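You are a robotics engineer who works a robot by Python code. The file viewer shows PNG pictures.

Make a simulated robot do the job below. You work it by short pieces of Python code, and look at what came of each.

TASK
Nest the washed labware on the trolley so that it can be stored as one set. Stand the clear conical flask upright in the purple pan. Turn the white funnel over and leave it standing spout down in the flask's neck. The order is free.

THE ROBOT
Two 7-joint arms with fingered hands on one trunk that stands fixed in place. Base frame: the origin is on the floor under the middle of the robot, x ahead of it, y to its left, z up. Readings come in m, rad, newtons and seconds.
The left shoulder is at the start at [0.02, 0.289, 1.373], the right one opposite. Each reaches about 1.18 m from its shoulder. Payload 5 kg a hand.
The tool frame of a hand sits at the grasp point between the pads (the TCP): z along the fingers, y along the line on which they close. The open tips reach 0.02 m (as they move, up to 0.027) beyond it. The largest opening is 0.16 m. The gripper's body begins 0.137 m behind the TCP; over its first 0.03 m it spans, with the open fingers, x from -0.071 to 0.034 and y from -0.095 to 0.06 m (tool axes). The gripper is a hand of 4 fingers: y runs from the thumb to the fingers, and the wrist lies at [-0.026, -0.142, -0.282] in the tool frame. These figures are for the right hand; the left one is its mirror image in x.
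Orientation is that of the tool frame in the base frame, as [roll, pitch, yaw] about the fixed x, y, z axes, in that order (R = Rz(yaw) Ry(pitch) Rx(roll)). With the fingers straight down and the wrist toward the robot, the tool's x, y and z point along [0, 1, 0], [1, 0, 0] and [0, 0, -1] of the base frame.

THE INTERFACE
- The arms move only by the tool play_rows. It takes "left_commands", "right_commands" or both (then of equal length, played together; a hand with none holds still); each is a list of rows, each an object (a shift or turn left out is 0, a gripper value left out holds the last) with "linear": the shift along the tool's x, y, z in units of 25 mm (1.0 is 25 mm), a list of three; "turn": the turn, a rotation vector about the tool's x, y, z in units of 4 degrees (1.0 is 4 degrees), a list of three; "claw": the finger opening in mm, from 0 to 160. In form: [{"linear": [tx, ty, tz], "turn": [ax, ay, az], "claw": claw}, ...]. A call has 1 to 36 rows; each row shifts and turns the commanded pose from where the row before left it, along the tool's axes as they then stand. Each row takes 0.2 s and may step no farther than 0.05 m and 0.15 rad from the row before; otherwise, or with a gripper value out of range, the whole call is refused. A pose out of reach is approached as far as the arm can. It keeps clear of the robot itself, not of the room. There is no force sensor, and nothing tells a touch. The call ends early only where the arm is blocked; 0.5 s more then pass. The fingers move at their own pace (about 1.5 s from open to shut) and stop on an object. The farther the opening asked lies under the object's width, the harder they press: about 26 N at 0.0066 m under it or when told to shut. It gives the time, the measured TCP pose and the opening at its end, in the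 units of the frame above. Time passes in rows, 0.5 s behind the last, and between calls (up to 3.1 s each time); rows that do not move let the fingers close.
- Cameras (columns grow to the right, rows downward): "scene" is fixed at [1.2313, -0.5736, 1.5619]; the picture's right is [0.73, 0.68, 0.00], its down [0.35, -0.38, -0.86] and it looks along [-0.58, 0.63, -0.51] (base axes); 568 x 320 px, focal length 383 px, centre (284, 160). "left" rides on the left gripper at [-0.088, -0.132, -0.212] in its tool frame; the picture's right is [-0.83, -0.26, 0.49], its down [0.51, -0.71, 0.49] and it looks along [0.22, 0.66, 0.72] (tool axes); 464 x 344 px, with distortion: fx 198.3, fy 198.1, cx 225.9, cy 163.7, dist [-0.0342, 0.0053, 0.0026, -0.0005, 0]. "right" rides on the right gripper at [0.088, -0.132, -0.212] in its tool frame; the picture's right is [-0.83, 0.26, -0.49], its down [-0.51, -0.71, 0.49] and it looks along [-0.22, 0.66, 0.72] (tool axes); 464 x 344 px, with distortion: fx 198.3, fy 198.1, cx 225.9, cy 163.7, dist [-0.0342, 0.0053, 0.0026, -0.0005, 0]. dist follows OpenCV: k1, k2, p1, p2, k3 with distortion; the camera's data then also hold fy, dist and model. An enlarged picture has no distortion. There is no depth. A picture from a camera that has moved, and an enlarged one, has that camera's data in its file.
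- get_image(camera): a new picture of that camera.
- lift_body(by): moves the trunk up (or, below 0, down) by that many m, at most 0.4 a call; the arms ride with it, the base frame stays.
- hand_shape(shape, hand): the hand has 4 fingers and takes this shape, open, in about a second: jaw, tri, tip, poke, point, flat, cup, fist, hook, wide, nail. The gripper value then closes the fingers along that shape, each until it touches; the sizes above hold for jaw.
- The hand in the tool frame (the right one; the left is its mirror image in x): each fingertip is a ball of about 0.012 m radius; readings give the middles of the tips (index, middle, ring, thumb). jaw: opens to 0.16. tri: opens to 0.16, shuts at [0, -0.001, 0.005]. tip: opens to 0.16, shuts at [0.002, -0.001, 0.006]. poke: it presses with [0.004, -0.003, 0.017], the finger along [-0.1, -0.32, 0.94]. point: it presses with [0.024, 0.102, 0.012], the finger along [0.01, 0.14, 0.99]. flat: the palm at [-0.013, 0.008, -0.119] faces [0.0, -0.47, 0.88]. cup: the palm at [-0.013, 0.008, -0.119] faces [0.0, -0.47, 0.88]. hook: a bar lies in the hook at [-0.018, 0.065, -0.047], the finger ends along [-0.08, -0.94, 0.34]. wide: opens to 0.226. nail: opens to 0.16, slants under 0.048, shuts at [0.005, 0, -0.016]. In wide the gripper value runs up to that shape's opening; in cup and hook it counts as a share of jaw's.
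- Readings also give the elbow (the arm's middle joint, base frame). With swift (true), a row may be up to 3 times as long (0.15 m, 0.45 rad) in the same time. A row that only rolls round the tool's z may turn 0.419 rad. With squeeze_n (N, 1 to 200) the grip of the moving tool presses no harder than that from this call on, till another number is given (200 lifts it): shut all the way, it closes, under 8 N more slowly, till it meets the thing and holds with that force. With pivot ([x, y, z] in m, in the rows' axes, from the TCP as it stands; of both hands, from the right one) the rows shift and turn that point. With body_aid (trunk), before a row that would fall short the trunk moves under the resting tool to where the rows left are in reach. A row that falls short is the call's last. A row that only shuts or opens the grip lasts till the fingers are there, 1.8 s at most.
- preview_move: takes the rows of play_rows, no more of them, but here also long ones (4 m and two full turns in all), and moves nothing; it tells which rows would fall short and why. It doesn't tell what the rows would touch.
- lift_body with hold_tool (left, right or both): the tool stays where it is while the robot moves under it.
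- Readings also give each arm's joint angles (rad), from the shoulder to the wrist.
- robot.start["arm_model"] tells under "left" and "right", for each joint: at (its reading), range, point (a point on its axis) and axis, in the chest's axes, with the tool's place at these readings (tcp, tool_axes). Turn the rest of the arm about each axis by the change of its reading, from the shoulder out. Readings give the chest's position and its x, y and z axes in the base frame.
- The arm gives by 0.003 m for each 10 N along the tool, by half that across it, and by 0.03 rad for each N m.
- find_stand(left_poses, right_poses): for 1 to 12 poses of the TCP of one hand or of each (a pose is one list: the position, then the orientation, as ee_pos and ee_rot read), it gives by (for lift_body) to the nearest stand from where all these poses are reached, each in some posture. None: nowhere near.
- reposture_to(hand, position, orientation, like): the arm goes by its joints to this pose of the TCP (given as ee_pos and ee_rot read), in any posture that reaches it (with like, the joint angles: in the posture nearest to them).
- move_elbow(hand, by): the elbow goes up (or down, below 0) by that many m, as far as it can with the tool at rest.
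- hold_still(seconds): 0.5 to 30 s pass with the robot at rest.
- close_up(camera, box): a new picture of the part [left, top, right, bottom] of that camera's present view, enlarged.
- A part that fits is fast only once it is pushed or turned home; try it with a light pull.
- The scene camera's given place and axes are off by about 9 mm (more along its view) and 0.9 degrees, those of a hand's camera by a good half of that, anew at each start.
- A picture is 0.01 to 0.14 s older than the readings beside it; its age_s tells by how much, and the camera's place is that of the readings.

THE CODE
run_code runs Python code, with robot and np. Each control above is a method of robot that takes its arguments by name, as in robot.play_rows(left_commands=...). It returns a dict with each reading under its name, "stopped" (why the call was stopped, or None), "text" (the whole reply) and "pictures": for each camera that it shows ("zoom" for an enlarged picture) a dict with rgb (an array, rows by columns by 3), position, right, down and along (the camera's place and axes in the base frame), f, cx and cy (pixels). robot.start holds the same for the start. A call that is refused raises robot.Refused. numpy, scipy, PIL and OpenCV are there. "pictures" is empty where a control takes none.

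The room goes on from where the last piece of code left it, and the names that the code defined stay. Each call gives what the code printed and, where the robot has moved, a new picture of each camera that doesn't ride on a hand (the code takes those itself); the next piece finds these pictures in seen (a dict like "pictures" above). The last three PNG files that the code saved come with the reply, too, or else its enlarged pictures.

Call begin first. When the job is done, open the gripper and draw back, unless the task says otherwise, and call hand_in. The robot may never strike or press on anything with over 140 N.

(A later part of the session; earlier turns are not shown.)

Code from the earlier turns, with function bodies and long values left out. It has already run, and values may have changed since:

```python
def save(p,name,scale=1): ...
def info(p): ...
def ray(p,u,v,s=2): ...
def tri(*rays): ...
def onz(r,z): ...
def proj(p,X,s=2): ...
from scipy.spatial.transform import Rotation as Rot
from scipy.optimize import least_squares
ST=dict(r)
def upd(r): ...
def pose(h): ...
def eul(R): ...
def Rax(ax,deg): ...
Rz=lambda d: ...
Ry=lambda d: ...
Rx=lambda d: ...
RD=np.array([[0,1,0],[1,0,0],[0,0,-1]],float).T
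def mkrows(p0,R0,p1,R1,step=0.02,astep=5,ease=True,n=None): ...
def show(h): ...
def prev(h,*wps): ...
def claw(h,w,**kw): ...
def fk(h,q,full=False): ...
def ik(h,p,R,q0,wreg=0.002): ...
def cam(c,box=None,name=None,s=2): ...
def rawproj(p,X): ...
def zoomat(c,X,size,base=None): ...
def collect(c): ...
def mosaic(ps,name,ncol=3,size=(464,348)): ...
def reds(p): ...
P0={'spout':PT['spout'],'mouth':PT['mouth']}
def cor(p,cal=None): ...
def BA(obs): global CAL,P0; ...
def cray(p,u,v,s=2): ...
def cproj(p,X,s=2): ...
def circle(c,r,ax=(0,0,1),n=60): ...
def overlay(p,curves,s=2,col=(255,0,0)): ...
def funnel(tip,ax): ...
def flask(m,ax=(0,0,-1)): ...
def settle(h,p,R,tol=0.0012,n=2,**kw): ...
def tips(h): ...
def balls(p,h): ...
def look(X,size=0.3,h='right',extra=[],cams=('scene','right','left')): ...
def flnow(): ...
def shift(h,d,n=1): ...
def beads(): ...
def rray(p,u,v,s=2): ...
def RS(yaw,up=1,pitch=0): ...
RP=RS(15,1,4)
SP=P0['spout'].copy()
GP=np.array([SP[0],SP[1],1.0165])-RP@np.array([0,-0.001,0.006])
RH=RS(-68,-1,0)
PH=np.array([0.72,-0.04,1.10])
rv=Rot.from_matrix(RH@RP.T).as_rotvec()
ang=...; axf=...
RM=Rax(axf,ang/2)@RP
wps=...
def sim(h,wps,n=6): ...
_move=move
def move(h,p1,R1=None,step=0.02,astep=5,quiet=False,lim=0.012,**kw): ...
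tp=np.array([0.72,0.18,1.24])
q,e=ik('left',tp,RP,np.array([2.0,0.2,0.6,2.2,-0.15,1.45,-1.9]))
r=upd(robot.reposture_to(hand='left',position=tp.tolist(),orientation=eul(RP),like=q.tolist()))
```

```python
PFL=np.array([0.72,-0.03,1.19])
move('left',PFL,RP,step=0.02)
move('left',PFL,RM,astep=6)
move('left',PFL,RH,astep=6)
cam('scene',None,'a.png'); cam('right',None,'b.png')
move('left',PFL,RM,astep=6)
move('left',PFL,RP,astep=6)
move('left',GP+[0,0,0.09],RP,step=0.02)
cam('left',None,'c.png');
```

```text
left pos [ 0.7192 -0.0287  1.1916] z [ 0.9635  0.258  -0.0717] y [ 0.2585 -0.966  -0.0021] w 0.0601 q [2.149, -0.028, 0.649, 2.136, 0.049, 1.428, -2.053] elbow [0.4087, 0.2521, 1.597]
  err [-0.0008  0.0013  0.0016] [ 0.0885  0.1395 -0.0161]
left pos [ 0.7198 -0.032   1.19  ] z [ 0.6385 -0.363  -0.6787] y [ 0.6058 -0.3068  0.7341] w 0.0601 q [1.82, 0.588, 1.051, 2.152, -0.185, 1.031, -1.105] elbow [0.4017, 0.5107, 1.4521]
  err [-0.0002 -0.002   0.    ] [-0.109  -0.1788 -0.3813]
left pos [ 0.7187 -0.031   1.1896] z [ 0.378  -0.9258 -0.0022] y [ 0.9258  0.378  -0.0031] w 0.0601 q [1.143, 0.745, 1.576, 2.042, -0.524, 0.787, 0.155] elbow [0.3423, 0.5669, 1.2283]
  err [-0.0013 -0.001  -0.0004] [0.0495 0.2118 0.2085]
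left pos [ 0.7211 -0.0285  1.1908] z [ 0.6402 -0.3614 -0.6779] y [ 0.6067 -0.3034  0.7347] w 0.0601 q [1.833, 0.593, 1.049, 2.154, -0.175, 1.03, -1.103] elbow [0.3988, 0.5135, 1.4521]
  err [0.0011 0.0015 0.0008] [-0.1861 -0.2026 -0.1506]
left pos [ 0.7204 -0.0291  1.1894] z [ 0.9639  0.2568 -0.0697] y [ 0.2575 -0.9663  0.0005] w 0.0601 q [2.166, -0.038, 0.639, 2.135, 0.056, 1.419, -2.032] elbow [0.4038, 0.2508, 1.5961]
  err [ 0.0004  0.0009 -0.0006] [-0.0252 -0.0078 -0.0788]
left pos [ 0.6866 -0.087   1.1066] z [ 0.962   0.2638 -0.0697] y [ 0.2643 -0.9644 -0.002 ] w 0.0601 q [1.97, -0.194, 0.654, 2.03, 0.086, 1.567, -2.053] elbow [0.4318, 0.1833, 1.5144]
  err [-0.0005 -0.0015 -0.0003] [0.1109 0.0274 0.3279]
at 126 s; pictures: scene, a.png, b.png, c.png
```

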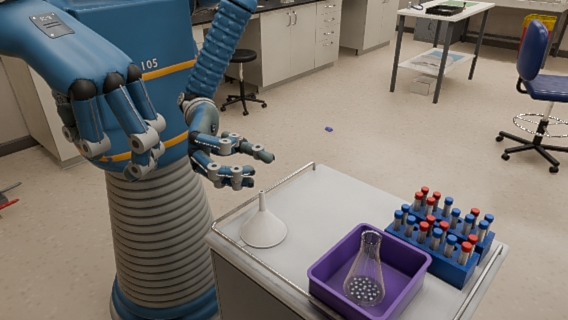

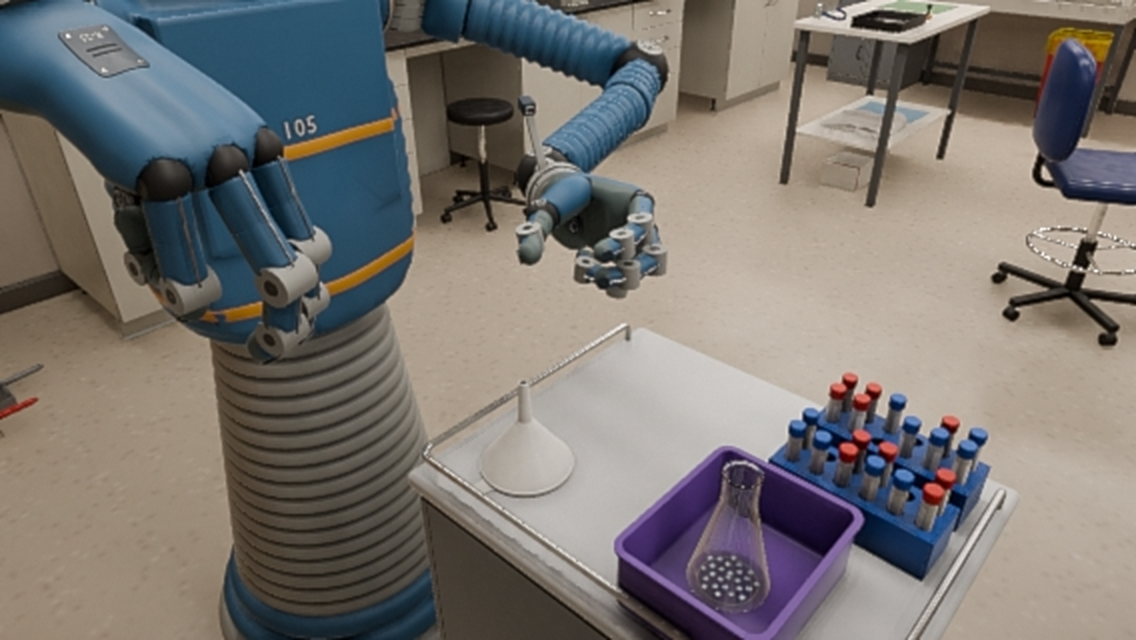

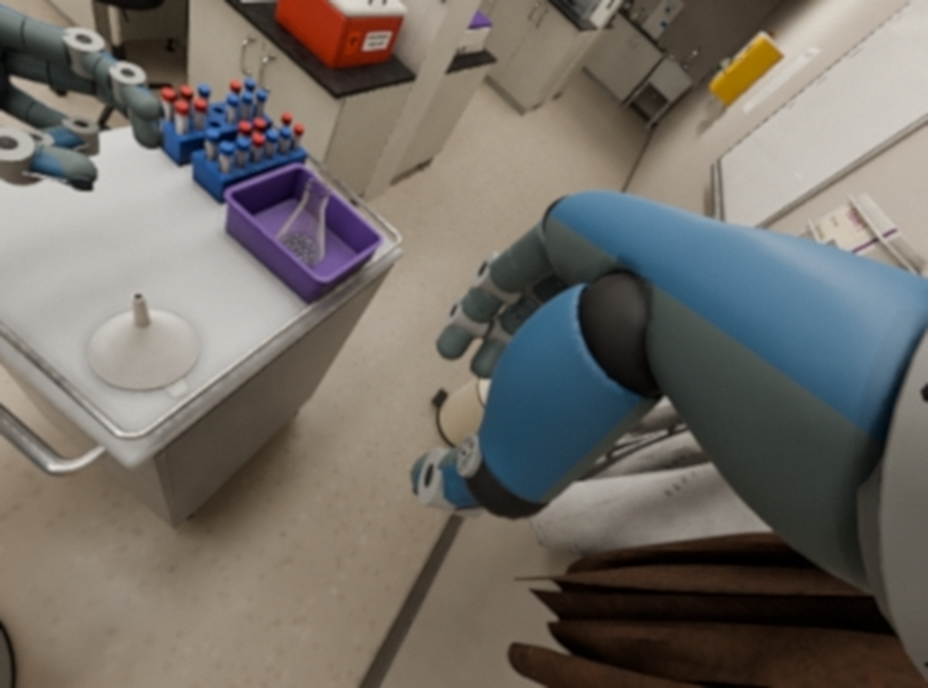

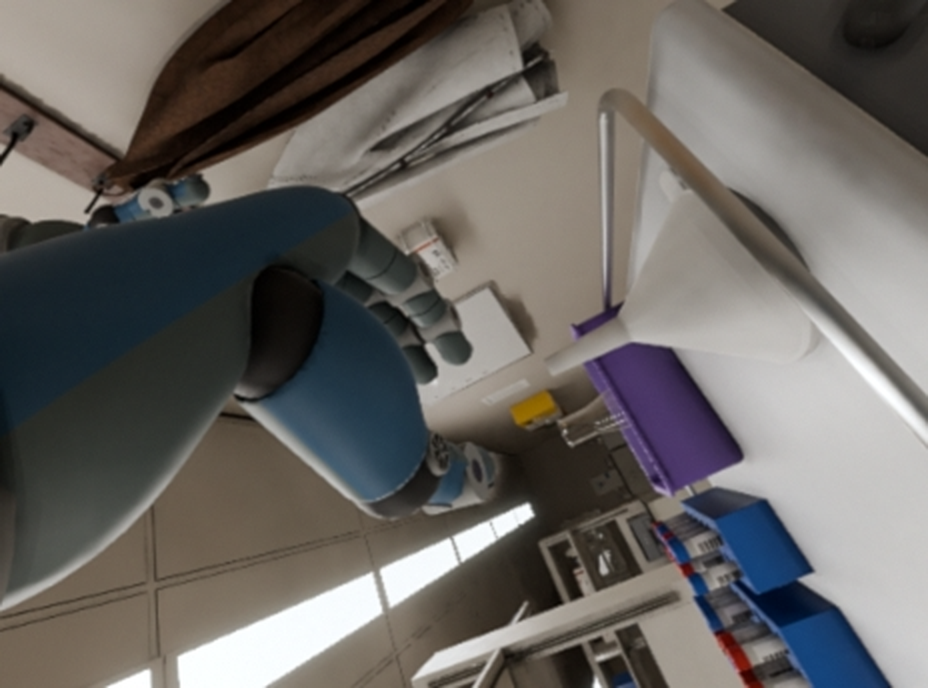

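```python
move('left',GP+[0,0,0.035],RP,step=0.012)
move('left',GP,RP,step=0.007)
settle('left',GP,RP,tol=0.0016)
print([t for t in tips('left')])
VW=look(SP+[-0.02,0,-0.03],0.28,h='left',extra=funnel(SP,[0,0,-1])[:2]);
```

```text
left pos [ 0.6879 -0.0854  1.0528] z [ 0.9641  0.2561 -0.0697] y [ 0.2567 -0.9665 -0.0011] w 0.0601 q [1.836, -0.183, 0.623, 1.962, -0.002, 1.595, -2.082] elbow [0.4468, 0.1874, 1.4563]
  err [0.0008 0.0001 0.0009] [ 0.0606  0.0147 -0.1286]
left pos [ 0.6861 -0.0851  1.0165] z [ 0.964   0.2561 -0.0717] y [ 0.2566 -0.9665 -0.0011] w 0.0601 q [1.763, -0.202, 0.585, 1.906, -0.033, 1.609, -2.07] elbow [0.4547, 0.1828, 1.4246]
  err [-0.001   0.0004 -0.0004] [ 0.0328  0.1258 -0.1287]
settled err [-0.001   0.0004 -0.0004] [ 0.0328  0.1258 -0.1287]
[array([ 0.7015, -0.1239,  1.0008]), array([ 0.7043, -0.1241,  1.0307]), array([ 0.6025, -0.095 ,  1.0679]), array([ 0.6801, -0.0418,  1.0157])]
at 130 s; pictures: scene, a.png, b.png, c.png
```

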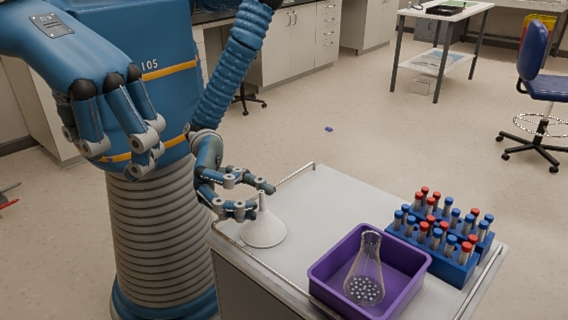

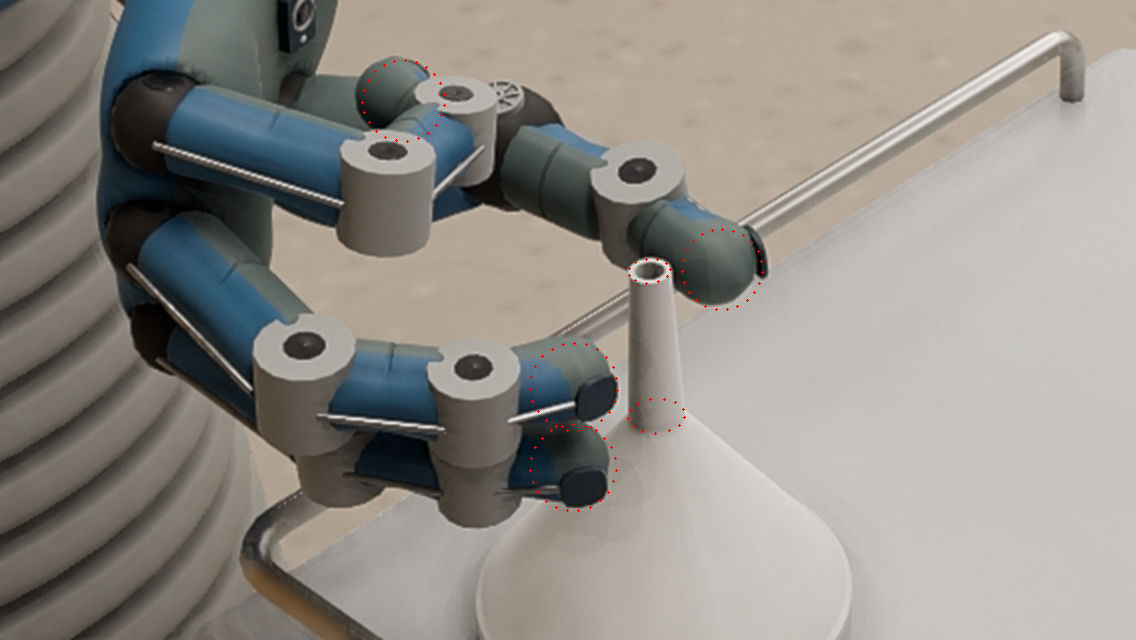

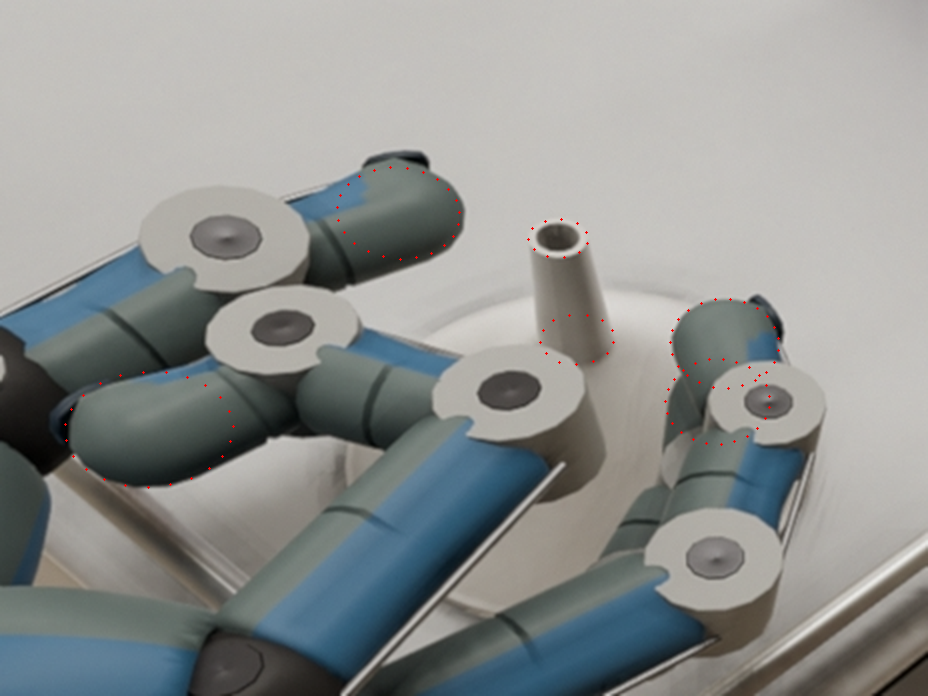

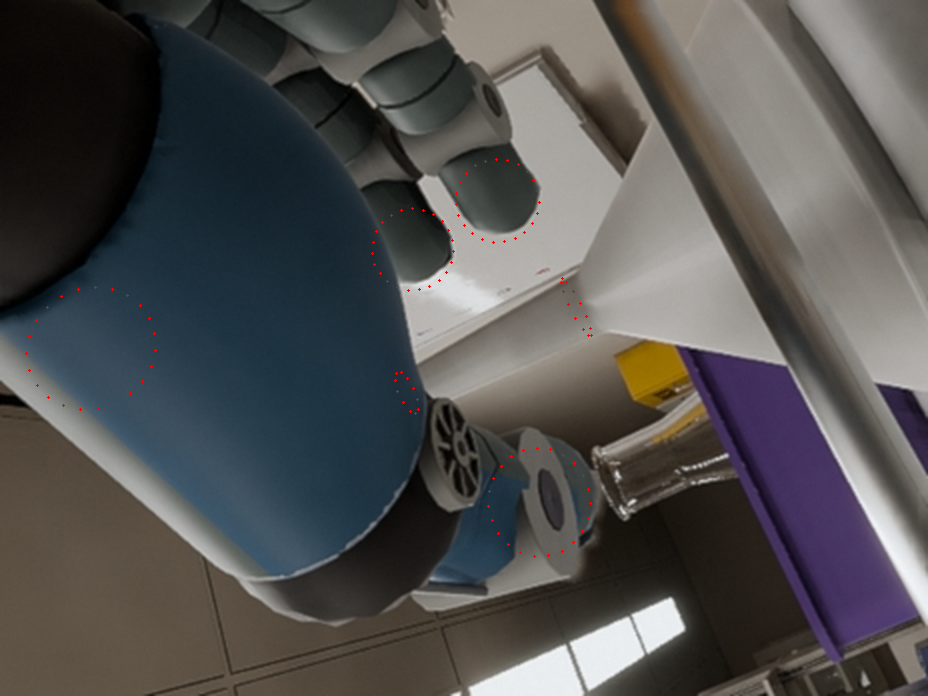

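```python
shift('left',RP[:,2]*0.0017)
claw('left',26)
p,R=pose('left'); print('spout in tool',R.T@(np.array([SP[0],SP[1],1.0165])-p))
claw('left',0,squeeze_n=6)
upd(robot.play_rows(left_commands=[{},{},{}])); print(ST['left_width'],ST['left_fingertips'])
upd(robot.play_rows(left_commands=[{'claw':0},{},{}],squeeze_n=13)); print(ST['left_width'],ST['left_fingertips']); show('left')
VW=look(SP+[-0.0,0,-0.05],0.28,h='left',extra=funnel(SP,[0,0,-1]));
```

```text
left width 0.0249 [[-0.0159, 0.0252, 0.0074], [0.0155, 0.025, 0.0061], [0.0453, -0.0119, -0.0868], [0.0001, -0.0272, 0.0042]] None
spout in tool [-0.0007 -0.0009  0.0045]
left width 0.0118 [[-0.0163, 0.0174, 0.0075], [0.0153, 0.0167, 0.0065], [0.045, -0.0115, -0.093], [-0.0006, -0.0215, 0.005]] None
0.0109 [[-0.0146, 0.0173, 0.0074], [0.0151, 0.0166, 0.0071], [0.0446, -0.0078, -0.1028], [-0.0006, -0.0215, 0.005]]
0.0118 [[-0.015, 0.0166, 0.0058], [0.0159, 0.0159, 0.0062], [0.046, -0.0066, -0.1028], [-0.0001, -0.0209, 0.0045]]
left pos [ 0.6886 -0.0851  1.0175] z [ 0.964   0.2561 -0.0717] y [ 0.2566 -0.9665 -0.0011] w 0.0118 q [1.765, -0.201, 0.585, 1.904, -0.033, 1.604, -2.068] elbow [0.4516, 0.1801, 1.4249]
at 136 s; pictures: scene, a.png, b.png, c.png
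```

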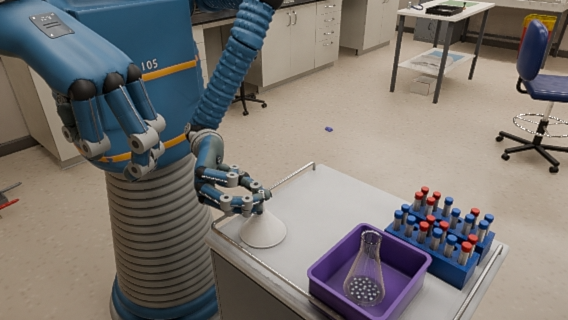

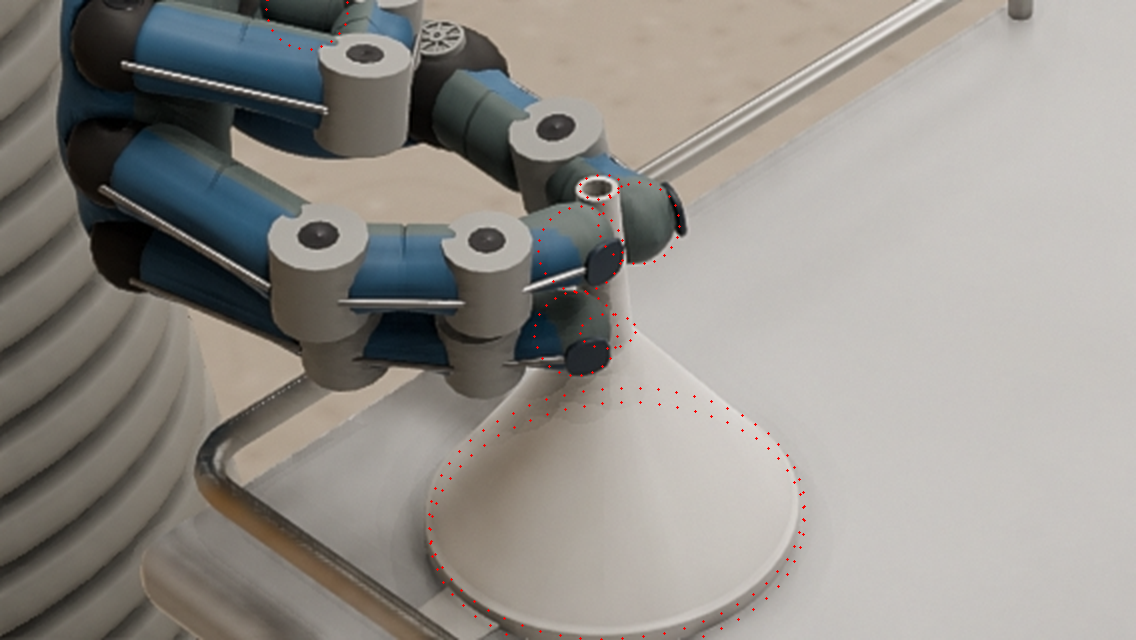

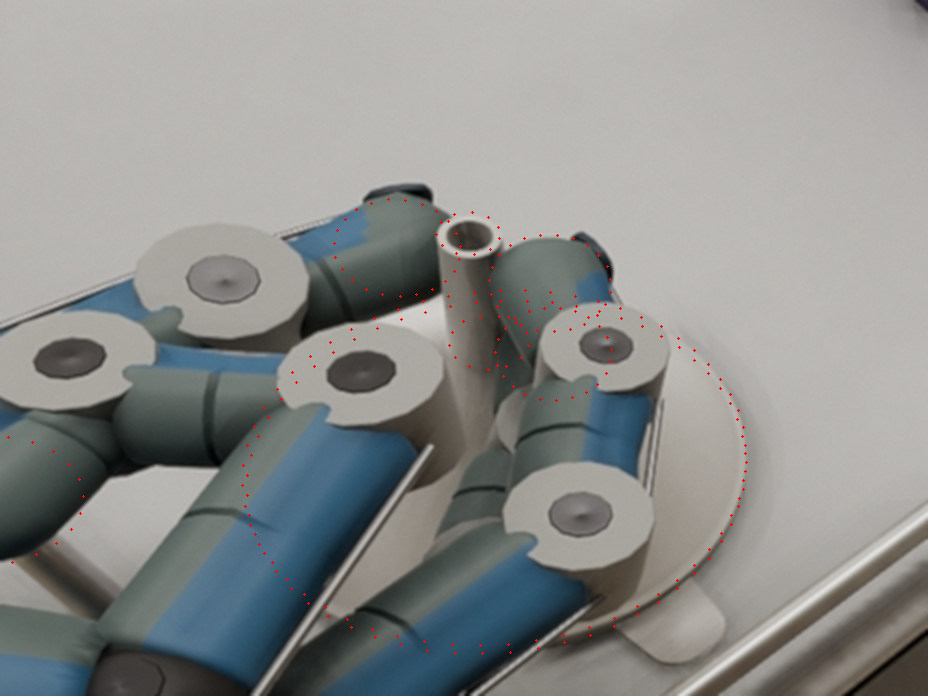

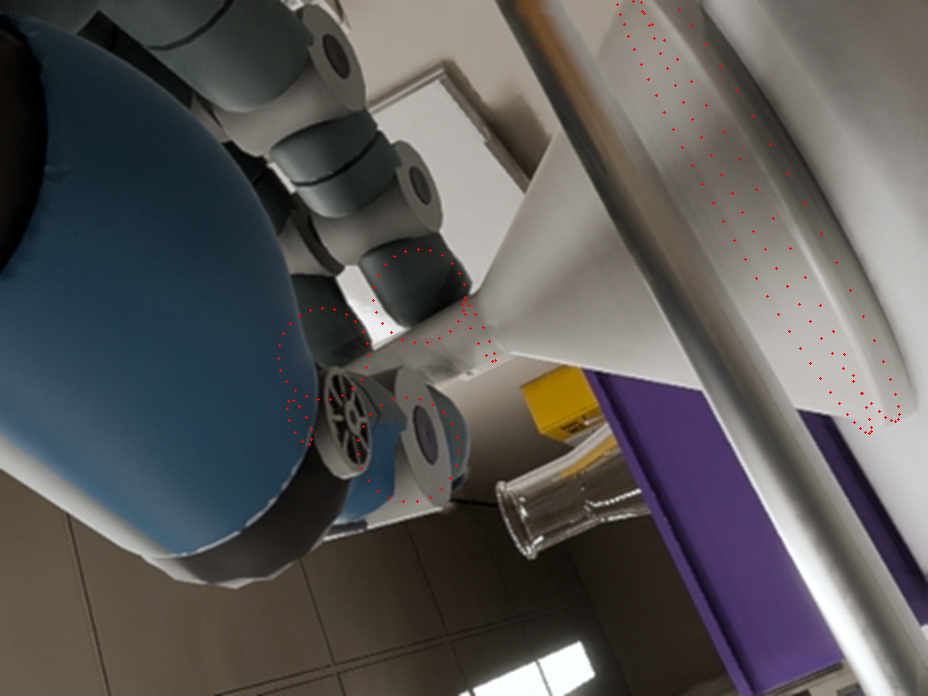

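```python
PL,RL=pose('left')
FT_L=RL.T@(SP-PL); FA_L=RL.T@np.array([0,0,-1.])
def funL():
    p,R=pose('left'); return p+R@FT_L,R@FA_L
move('left',PL+[0.002,0.01,0.02],RL,step=0.006)
move('left',PL+[0.01,0.03,0.06],RL,step=0.012)
print(ST['left_width'],ST['left_fingertips'])
t,a=funL()
VW=look(t+a*0.07,0.3,h='left',extra=funnel(t,a));
```

```text
left pos [ 0.6895 -0.0742  1.0346] z [ 0.9643  0.2542 -0.0747] y [ 0.2546 -0.967  -0.0031] w 0.0118 q [1.808, -0.178, 0.588, 1.948, -0.03, 1.599, -2.061] elbow [0.4499, 0.193, 1.4447]
  err [-0.0011  0.0009 -0.0029] [ 0.067   0.1922 -0.1186]
left pos [ 0.6987 -0.0556  1.0796] z [ 0.9629  0.2606 -0.0697] y [ 0.2614 -0.9652  0.0029] w 0.0118 q [1.899, -0.124, 0.613, 2.021, -0.017, 1.576, -2.065] elbow [0.4473, 0.2112, 1.483]
  err [ 0.0001 -0.0005  0.0021] [-0.1919 -0.1732  0.2841]
0.0118 [[-0.015, 0.0166, 0.0058], [0.0159, 0.0159, 0.0062], [0.046, -0.0066, -0.1028], [-0.0001, -0.0209, 0.0045]]
at 139 s; pictures: scene, a.png, b.png, c.png
```

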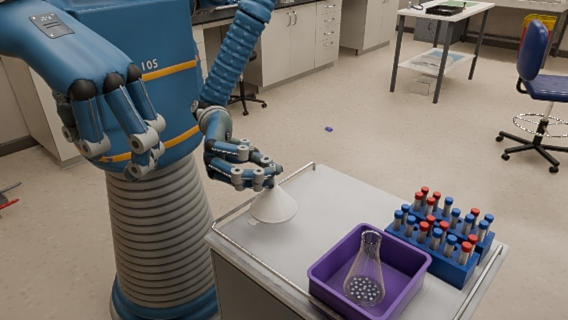

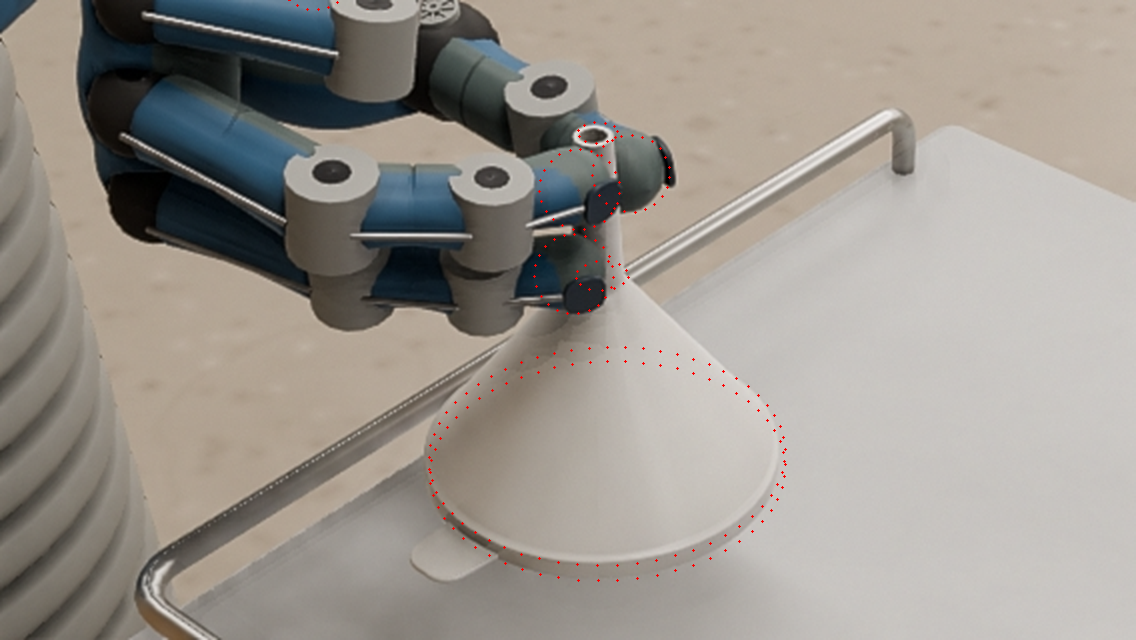

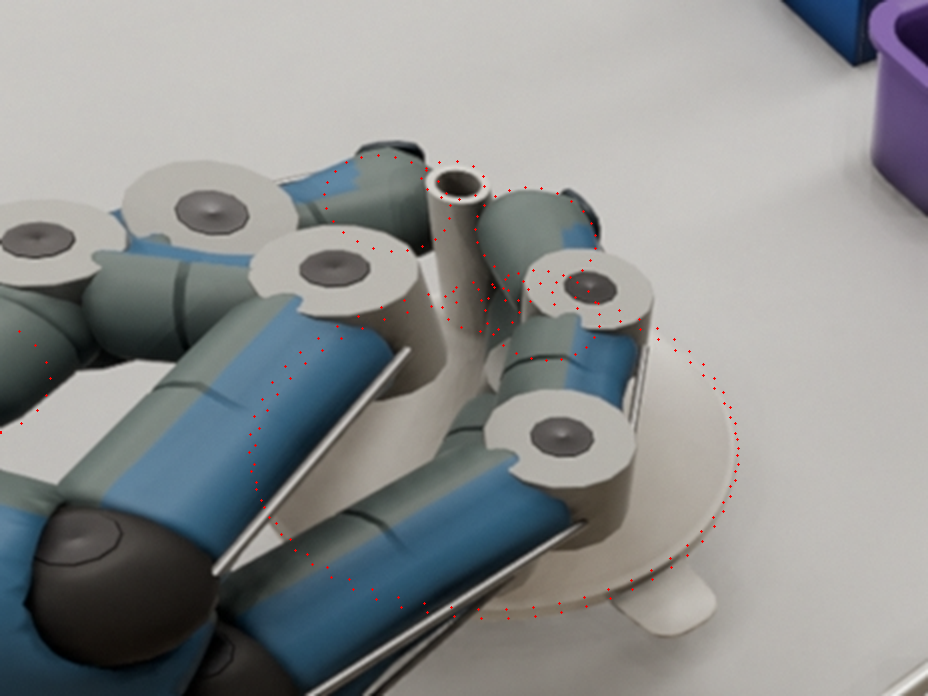

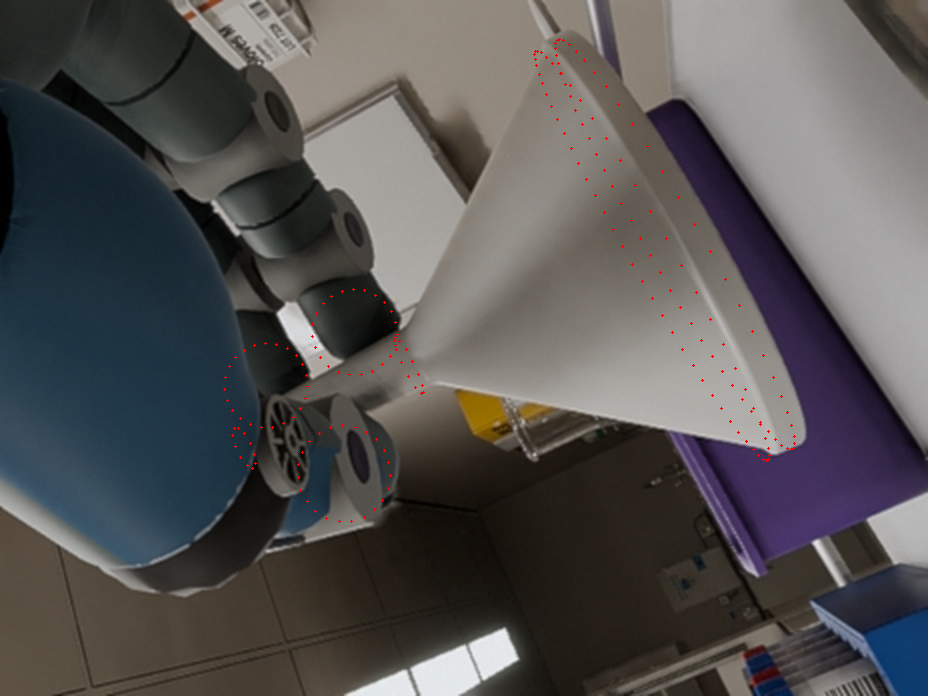

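```python
PFL=np.array([0.75,0.02,1.11])
prev('left',(PFL,RP),(PFL,RM),(PFL,RH))
move('left',PFL,RP,step=0.015)
move('left',PFL,RM,astep=4)
print(ST['left_width'],ST['left_fingertips'])
t,a=funL()
VW=look(t+a*0.07,0.3,h='left',extra=funnel(t,a));
```

```text
every row is in reach
left fingertips at the last pose, as now bent (base frame): [[0.768, 0.021, 1.125], [0.767, 0.02, 1.094], [0.705, 0.113, 1.064], [0.732, 0.008, 1.11]]
left pos [0.7497 0.0201 1.1092] z [ 0.964   0.2568 -0.0687] y [ 0.2575 -0.9663  0.0022] w 0.0118 q [1.993, 0.021, 0.52, 2.053, -0.131, 1.452, -2.002] elbow [0.4415, 0.2823, 1.5261]
  err [-0.0003  0.0001 -0.0008] [-0.1084 -0.0914 -0.0753]
left pos [0.7515 0.0201 1.1083] z [ 0.641  -0.3556 -0.6802] y [ 0.6072 -0.3072  0.7328] w 0.0118 q [1.761, 0.627, 0.92, 2.051, -0.403, 0.965, -0.948] elbow [0.3943, 0.5297, 1.4188]
  err [ 0.0015  0.0001 -0.0017] [ 0.1983 -0.2124 -0.0405]
0.0118 [[-0.0159, 0.0174, 0.0067], [0.0159, 0.0159, 0.0062], [0.046, -0.0066, -0.1028], [-0.0001, -0.02, 0.0036]]
at 147 s; pictures: scene, a.png, b.png, c.png
```

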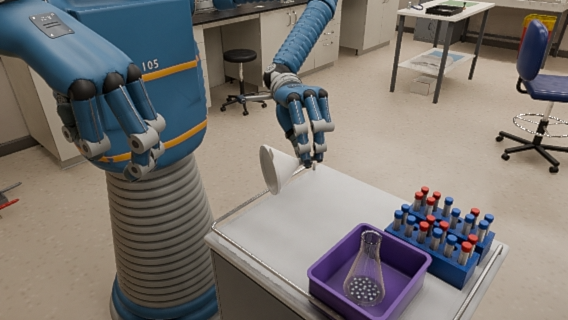

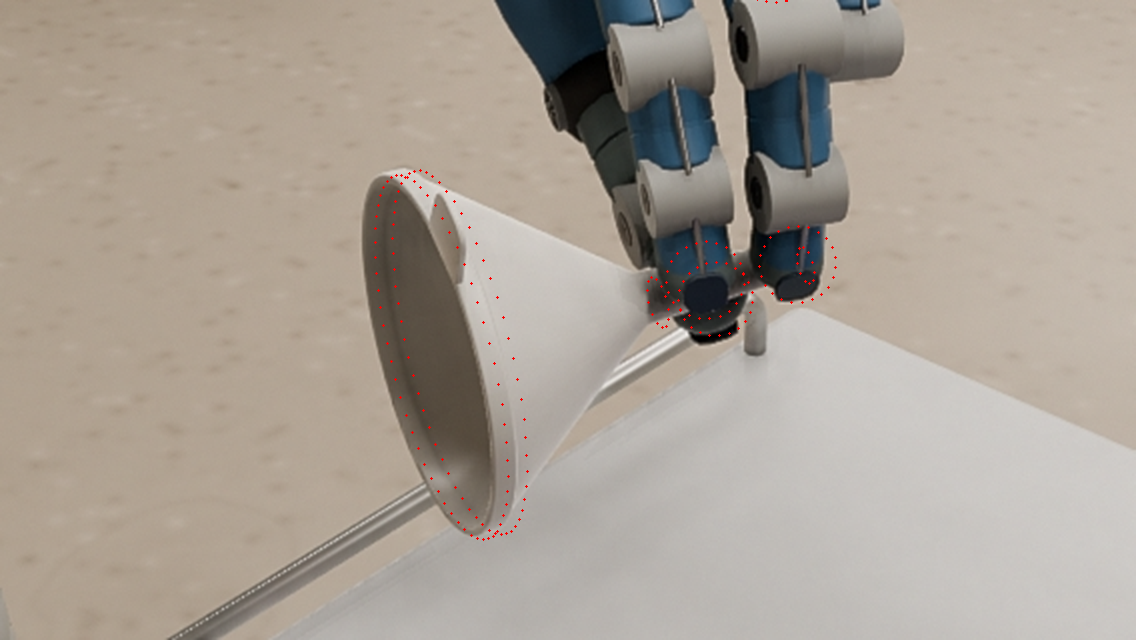

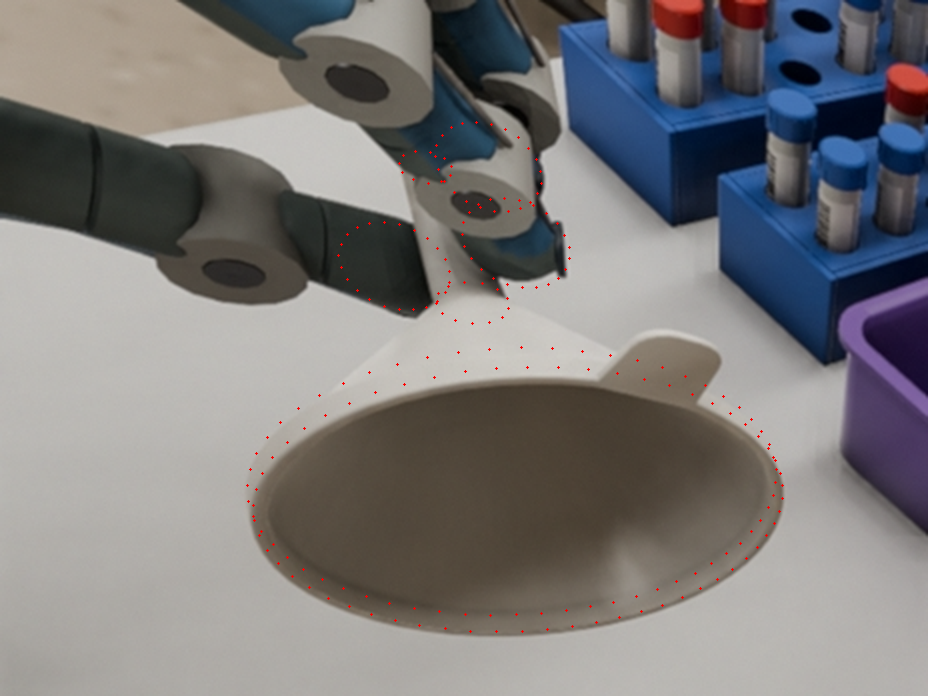

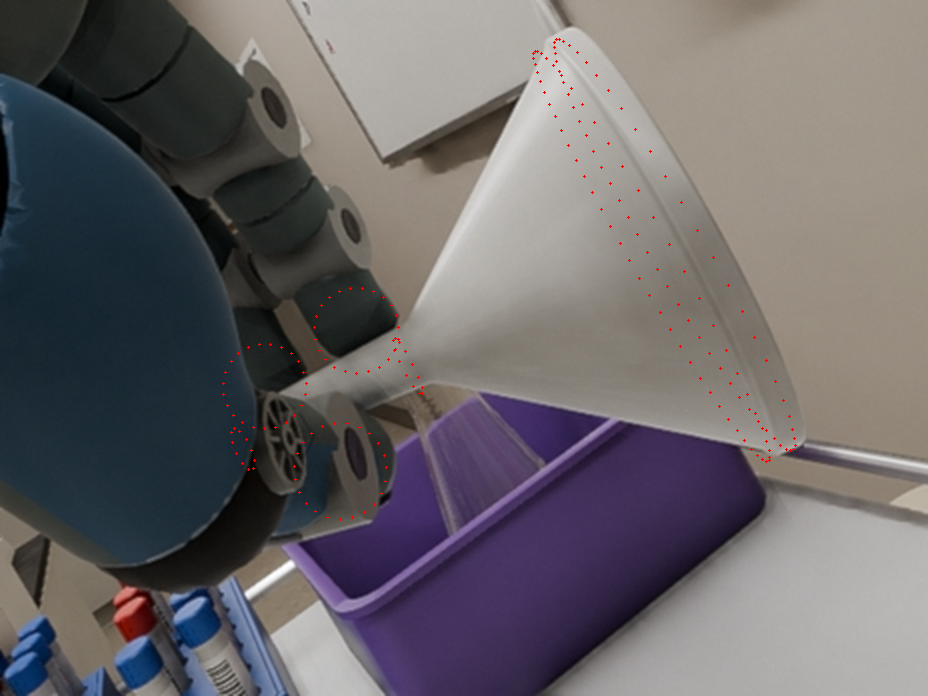

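```python
def align(a,b):
    a=np.array(a,float)/np.linalg.norm(a); b=np.array(b,float)/np.linalg.norm(b); c=np.cross(a,b); s=np.linalg.norm(c)
    return np.eye(3) if s<1e-9 else Rot.from_rotvec(c/s*np.arctan2(s,a@b)).as_matrix()
RH2=align(RH@FA_L,[0,0,1])@RH
move('left',PFL,RH2,astep=4)
PH=np.array([0.76,-0.04,1.09])
move('left',PH,RH2,step=0.012)
print(ST['left_width'],ST['left_fingertips'])
t,a=funL(); print(t,a,t+a*0.125)
VW=look(t+a*0.09,0.26,h='left',extra=funnel(t,a));
```

```text
left pos [0.7495 0.021  1.1122] z [ 0.3765 -0.9238  0.0695] y [ 0.9262  0.377  -0.0053] w 0.0098 q [1.105, 0.768, 1.459, 1.857, -0.92, 0.733, 0.583] elbow [0.3288, 0.576, 1.2118]
  err [-0.0005  0.001   0.0022] [-0.0217  0.3877  0.1487]
left pos [ 0.7587 -0.0416  1.0908] z [ 0.3726 -0.925   0.0747] y [ 0.9277  0.3734 -0.0027] w 0.0101 q [1.079, 0.625, 1.461, 1.759, -0.911, 0.771, 0.555] elbow [0.3539, 0.5244, 1.1854]
  err [-0.0013 -0.0016  0.0008] [-0.2389  0.1389 -0.0753]
0.0101 [[-0.0144, 0.0169, 0.0071], [0.0143, 0.0162, 0.0063], [0.046, -0.0066, -0.1028], [-0.0005, -0.0214, 0.0051]]
[ 0.7594 -0.0462  1.0655] [0.0024 0.0042 1.    ] [ 0.7597 -0.0457  1.1905]
at 154 s; pictures: scene, a.png, b.png, c.png
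```

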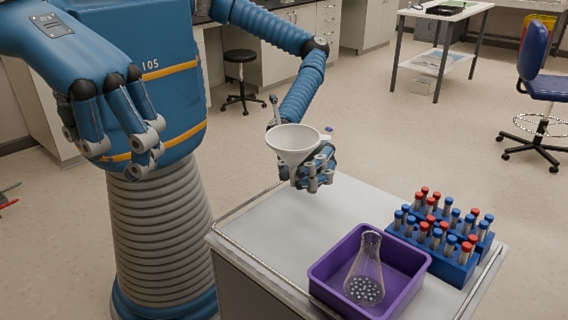

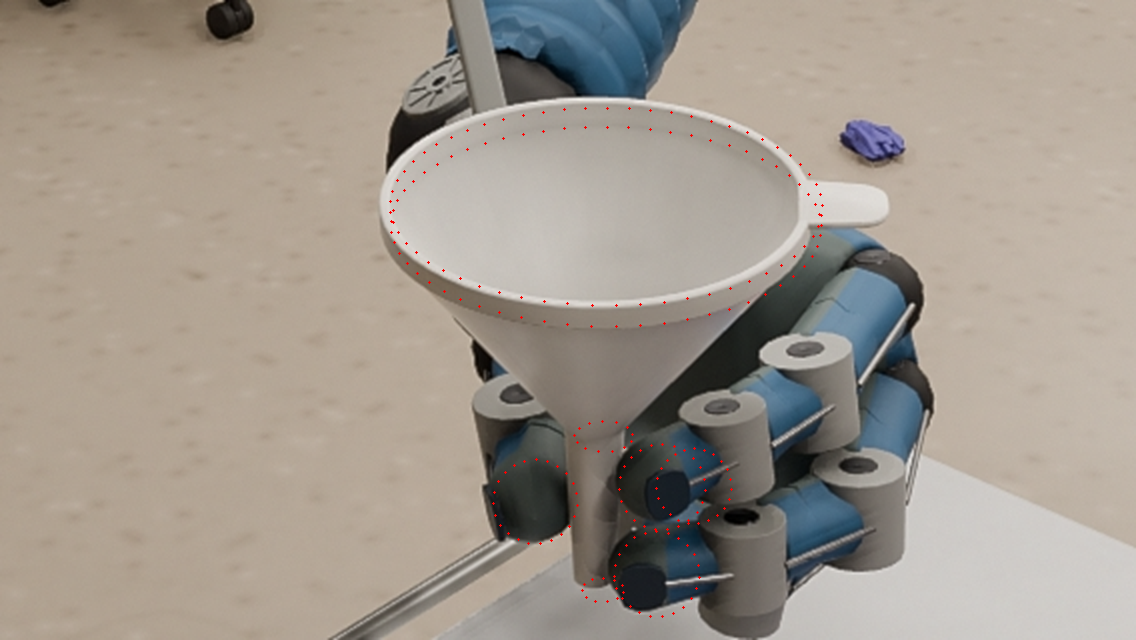

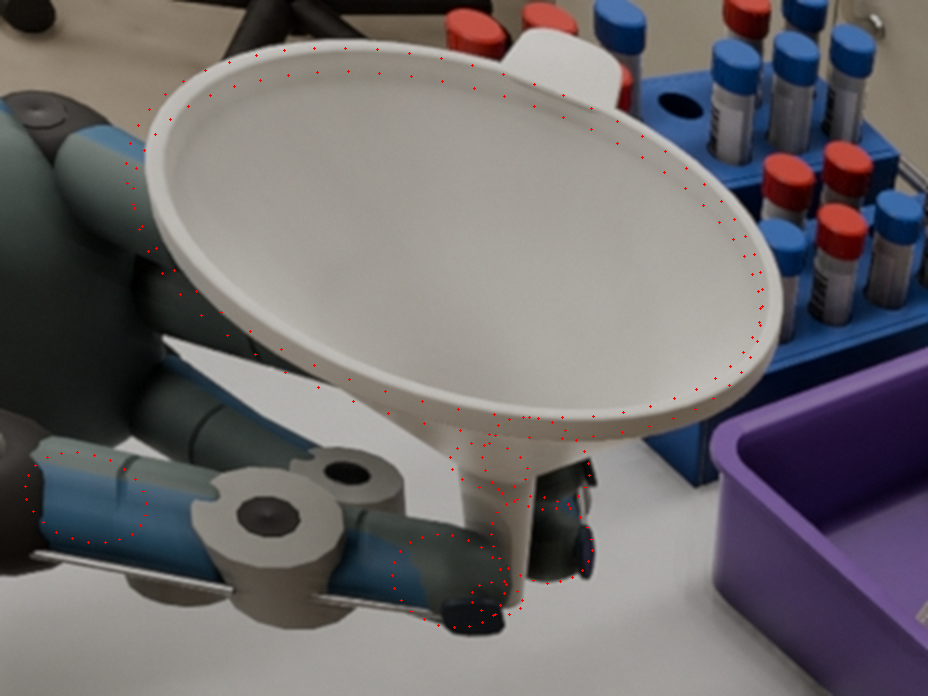

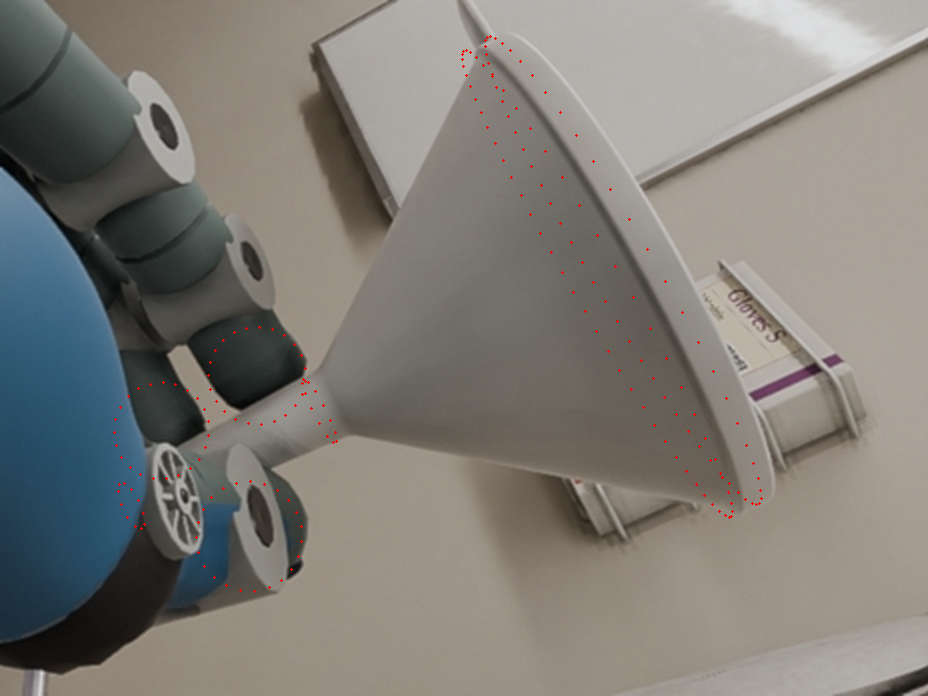

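```python
RR=Rz(-8)@RD
C=np.array([0.757,-0.047,1.19])
claw('right',150,squeeze_n=200)
prev('right',([0.74,-0.25,1.29],RR),(C+[0,0,0.09],RR),(C,RR),(C+[0,0,0.05],RR),([0.973,-0.072,1.205],Rz(3)@RD),([0.973,-0.072,1.135],Rz(3)@RD))
move('right',[0.74,-0.25,1.29],RR,step=0.02)
FA=zoomat('right',C,0.2)
move('right',C+[0,0,0.08],RR,step=0.02)
print(ST['left_width'])
t,a=funL()
VW=look(t+a*0.125,0.26,h='right',extra=funnel(t,a)[3:]);
```

```text
right width 0.1491 [[0.0146, 0.0845, 0.0073], [-0.015, 0.0867, 0.0077], [-0.0451, -0.011, -0.0867], [0.0002, -0.0892, 0.0037]] None
every row is in reach
right fingertips at the last pose, as now bent (base frame): [[1.055, -0.052, 1.129], [1.058, -0.082, 1.129], [0.962, -0.117, 1.223], [0.882, -0.076, 1.132]]
right pos [ 0.7375 -0.2495  1.2906] z [-0.002   0.0043 -1.    ] y [ 0.9905 -0.1373 -0.0026] w 0.1491 q [2.649, 0.403, 0.48, 1.766, -1.246, -0.724, 1.101] elbow [0.2419, -0.4511, 1.7237]
  err [-0.0025  0.0005  0.0006] [0.2475 0.1154 0.1051]
right pos [ 0.7575 -0.0461  1.2693] z [-0.0065  0.0009 -1.    ] y [ 0.9902 -0.1393 -0.0066] w 0.1491 q [2.52, 0.056, 0.623, 1.578, -1.143, -0.775, 1.288] elbow [0.3042, -0.2935, 1.7154]
  err [ 0.0005  0.0009 -0.0007] [ 0.0526  0.3741 -0.0097]
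0.0104
at 163 s; pictures: scene, a.png, b.png, c.png
```

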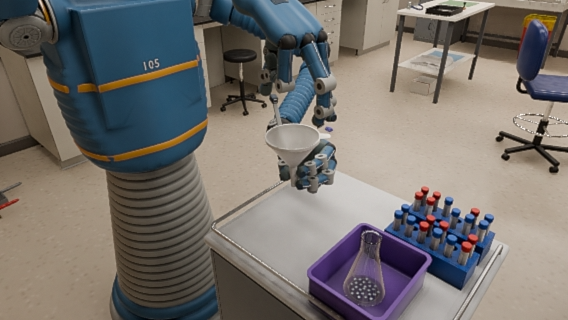

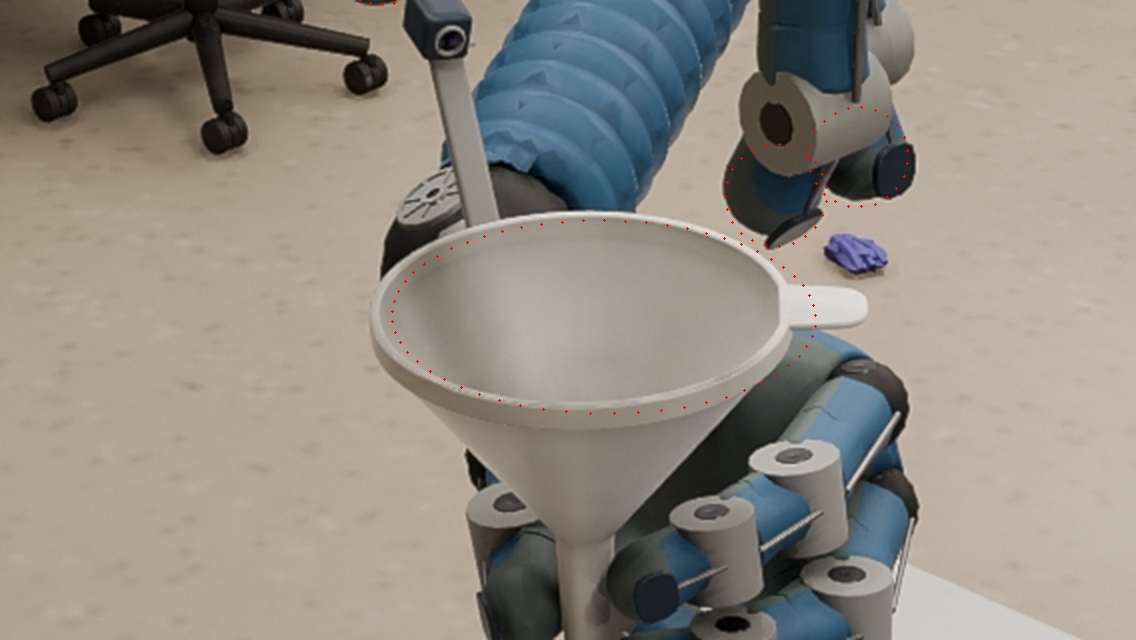

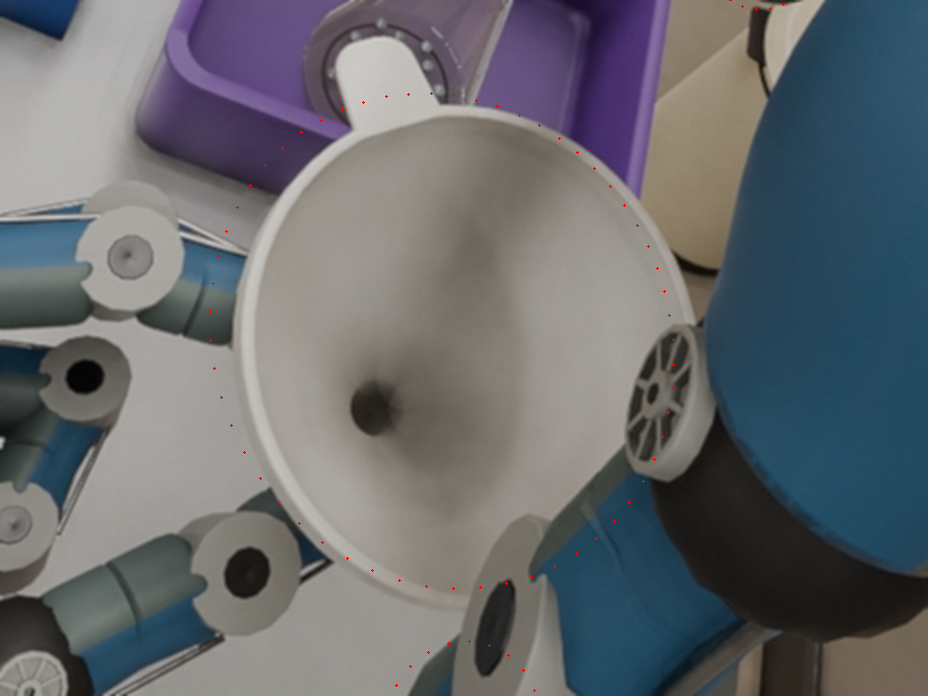

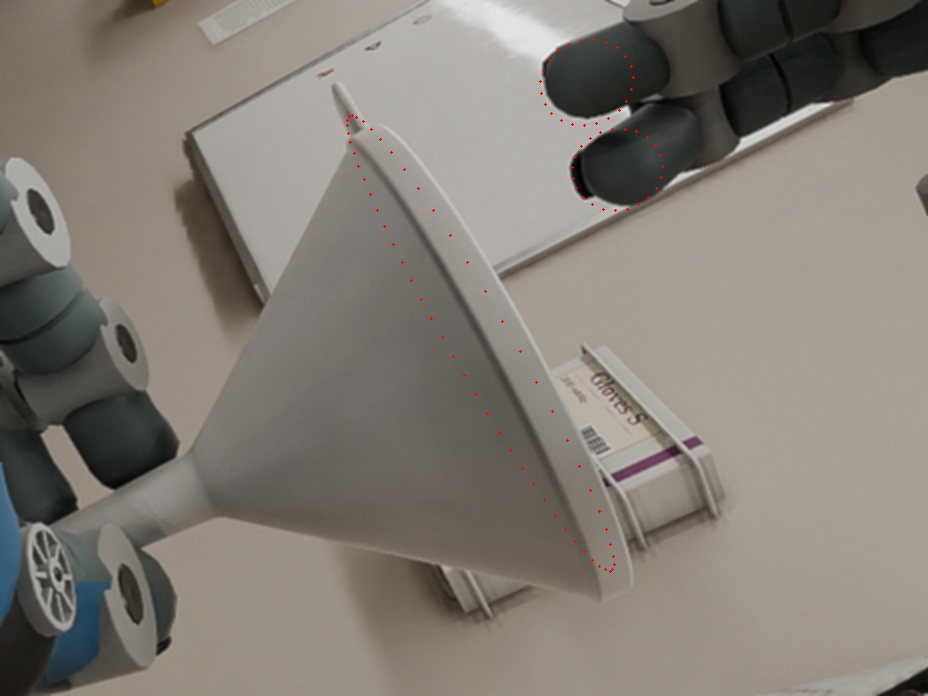

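```python
RAD=0.057; HT=0.125; HB=0.1188
def circres(p,uv,c,ax,r,s=2):
    pts=np.array(circle(c,r,ax,241)); q=cor(p); Q=pts-q['position']; z=Q@q['along']
    P=np.stack([Q@q['right']/z*q['f']+q['cx'],Q@q['down']/z*q['f']+q['cy']],1)*s
    out=[]
    for x in np.array(uv,float):
        A=P[:-1];B=P[1:];d=B-A;t=np.clip(((x-A)*d).sum(1)/(d*d).sum(1),0,1);N=A+d*t[:,None];e=np.linalg.norm(N-x,axis=1);i=np.argmin(e)
        out.append(e[i]*np.sign(d[i,0]*(x-N[i])[1]-d[i,1]*(x-N[i])[0])*z[i]/q['f']/s)
    return out
def fitfun(edges,points,c0,ax0=(0,0,1),s=2):
    def unp(x):
        ax=np.array([x[3],x[4],1.]); return x[:3],ax/np.linalg.norm(ax)
    def f(x):
        c,ax=unp(x); res=[]
        for p,h,uv in edges: res+=circres(p,uv,c+ax*(h-HT),ax,RAD,s)
        for p,h,uv in points:
            X=c+ax*(h-HT); res+=list((cproj(p,X,s)-uv)/s/p['f']*((X-p['position'])@p['along']))
        return np.array(res)*1000
    so=least_squares(f,np.array(list(c0)+[ax0[0],ax0[1]]),x_scale=0.01,loss='soft_l1'); c,ax=unp(so.x)
    print('rim centre',c,'axis',ax,'tilt',np.degrees(np.arccos(ax[2])),'rms',np.sqrt(np.mean(so.fun**2))); return c,ax
c,ax=fitfun([(VW[0],HT,[(371,318),(392,268),(450,234),(520,217),(590,211),(660,218),(720,236),(770,265),(480,399),(560,409),(640,404),(720,381)]),
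 (VW[0],HB,[(480,419),(560,429),(640,424)]),
 (VW[1],HT,[(480,107),(560,133),(640,198),(685,280),(300,177)]),(VW[1],HB,[(234,330),(255,460),(330,557),(420,604)]),
 (VW[2],HT,[(440,190),(499,278),(560,392),(612,503)])],[(VW[2],0.052,(207,483))],C)
p,R=pose('left'); print('axis in left tool',R.T@ax,'was',FA_L,'tip in tool',R.T@(c-ax*HT-p),'was',FT_L, ST['left_fingertips'])
def fun2(c,ax): return [circle(c+ax*(h-HT),r,ax,n) for h,r,n in [(0,0.006,12),(0.052,0.0082,14),(HB,RAD,50),(HT,RAD,50)]]
for p,n in zip(VW,['a.png','b.png','c.png']): overlay(p,fun2(c,ax)).save(n)
```

```text
rim centre [ 0.7584 -0.0497  1.1951] axis [-0.0178 -0.0212  0.9996] tilt 1.584851937920847 rms 0.6030549583841249
axis in left tool [-0.9956 -0.0289  0.0895] was [-0.9974  0.0011  0.0717] tip in tool [ 0.0212 -0.0022  0.0055] was [ 0.0255 -0.001   0.0026] [[-0.0149, 0.0155, 0.0062], [0.0162, 0.0158, 0.0057], [0.046, -0.0066, -0.1028], [-0.0005, -0.0213, 0.0048]]
at 163 s; pictures: a.png, b.png, c.png
```

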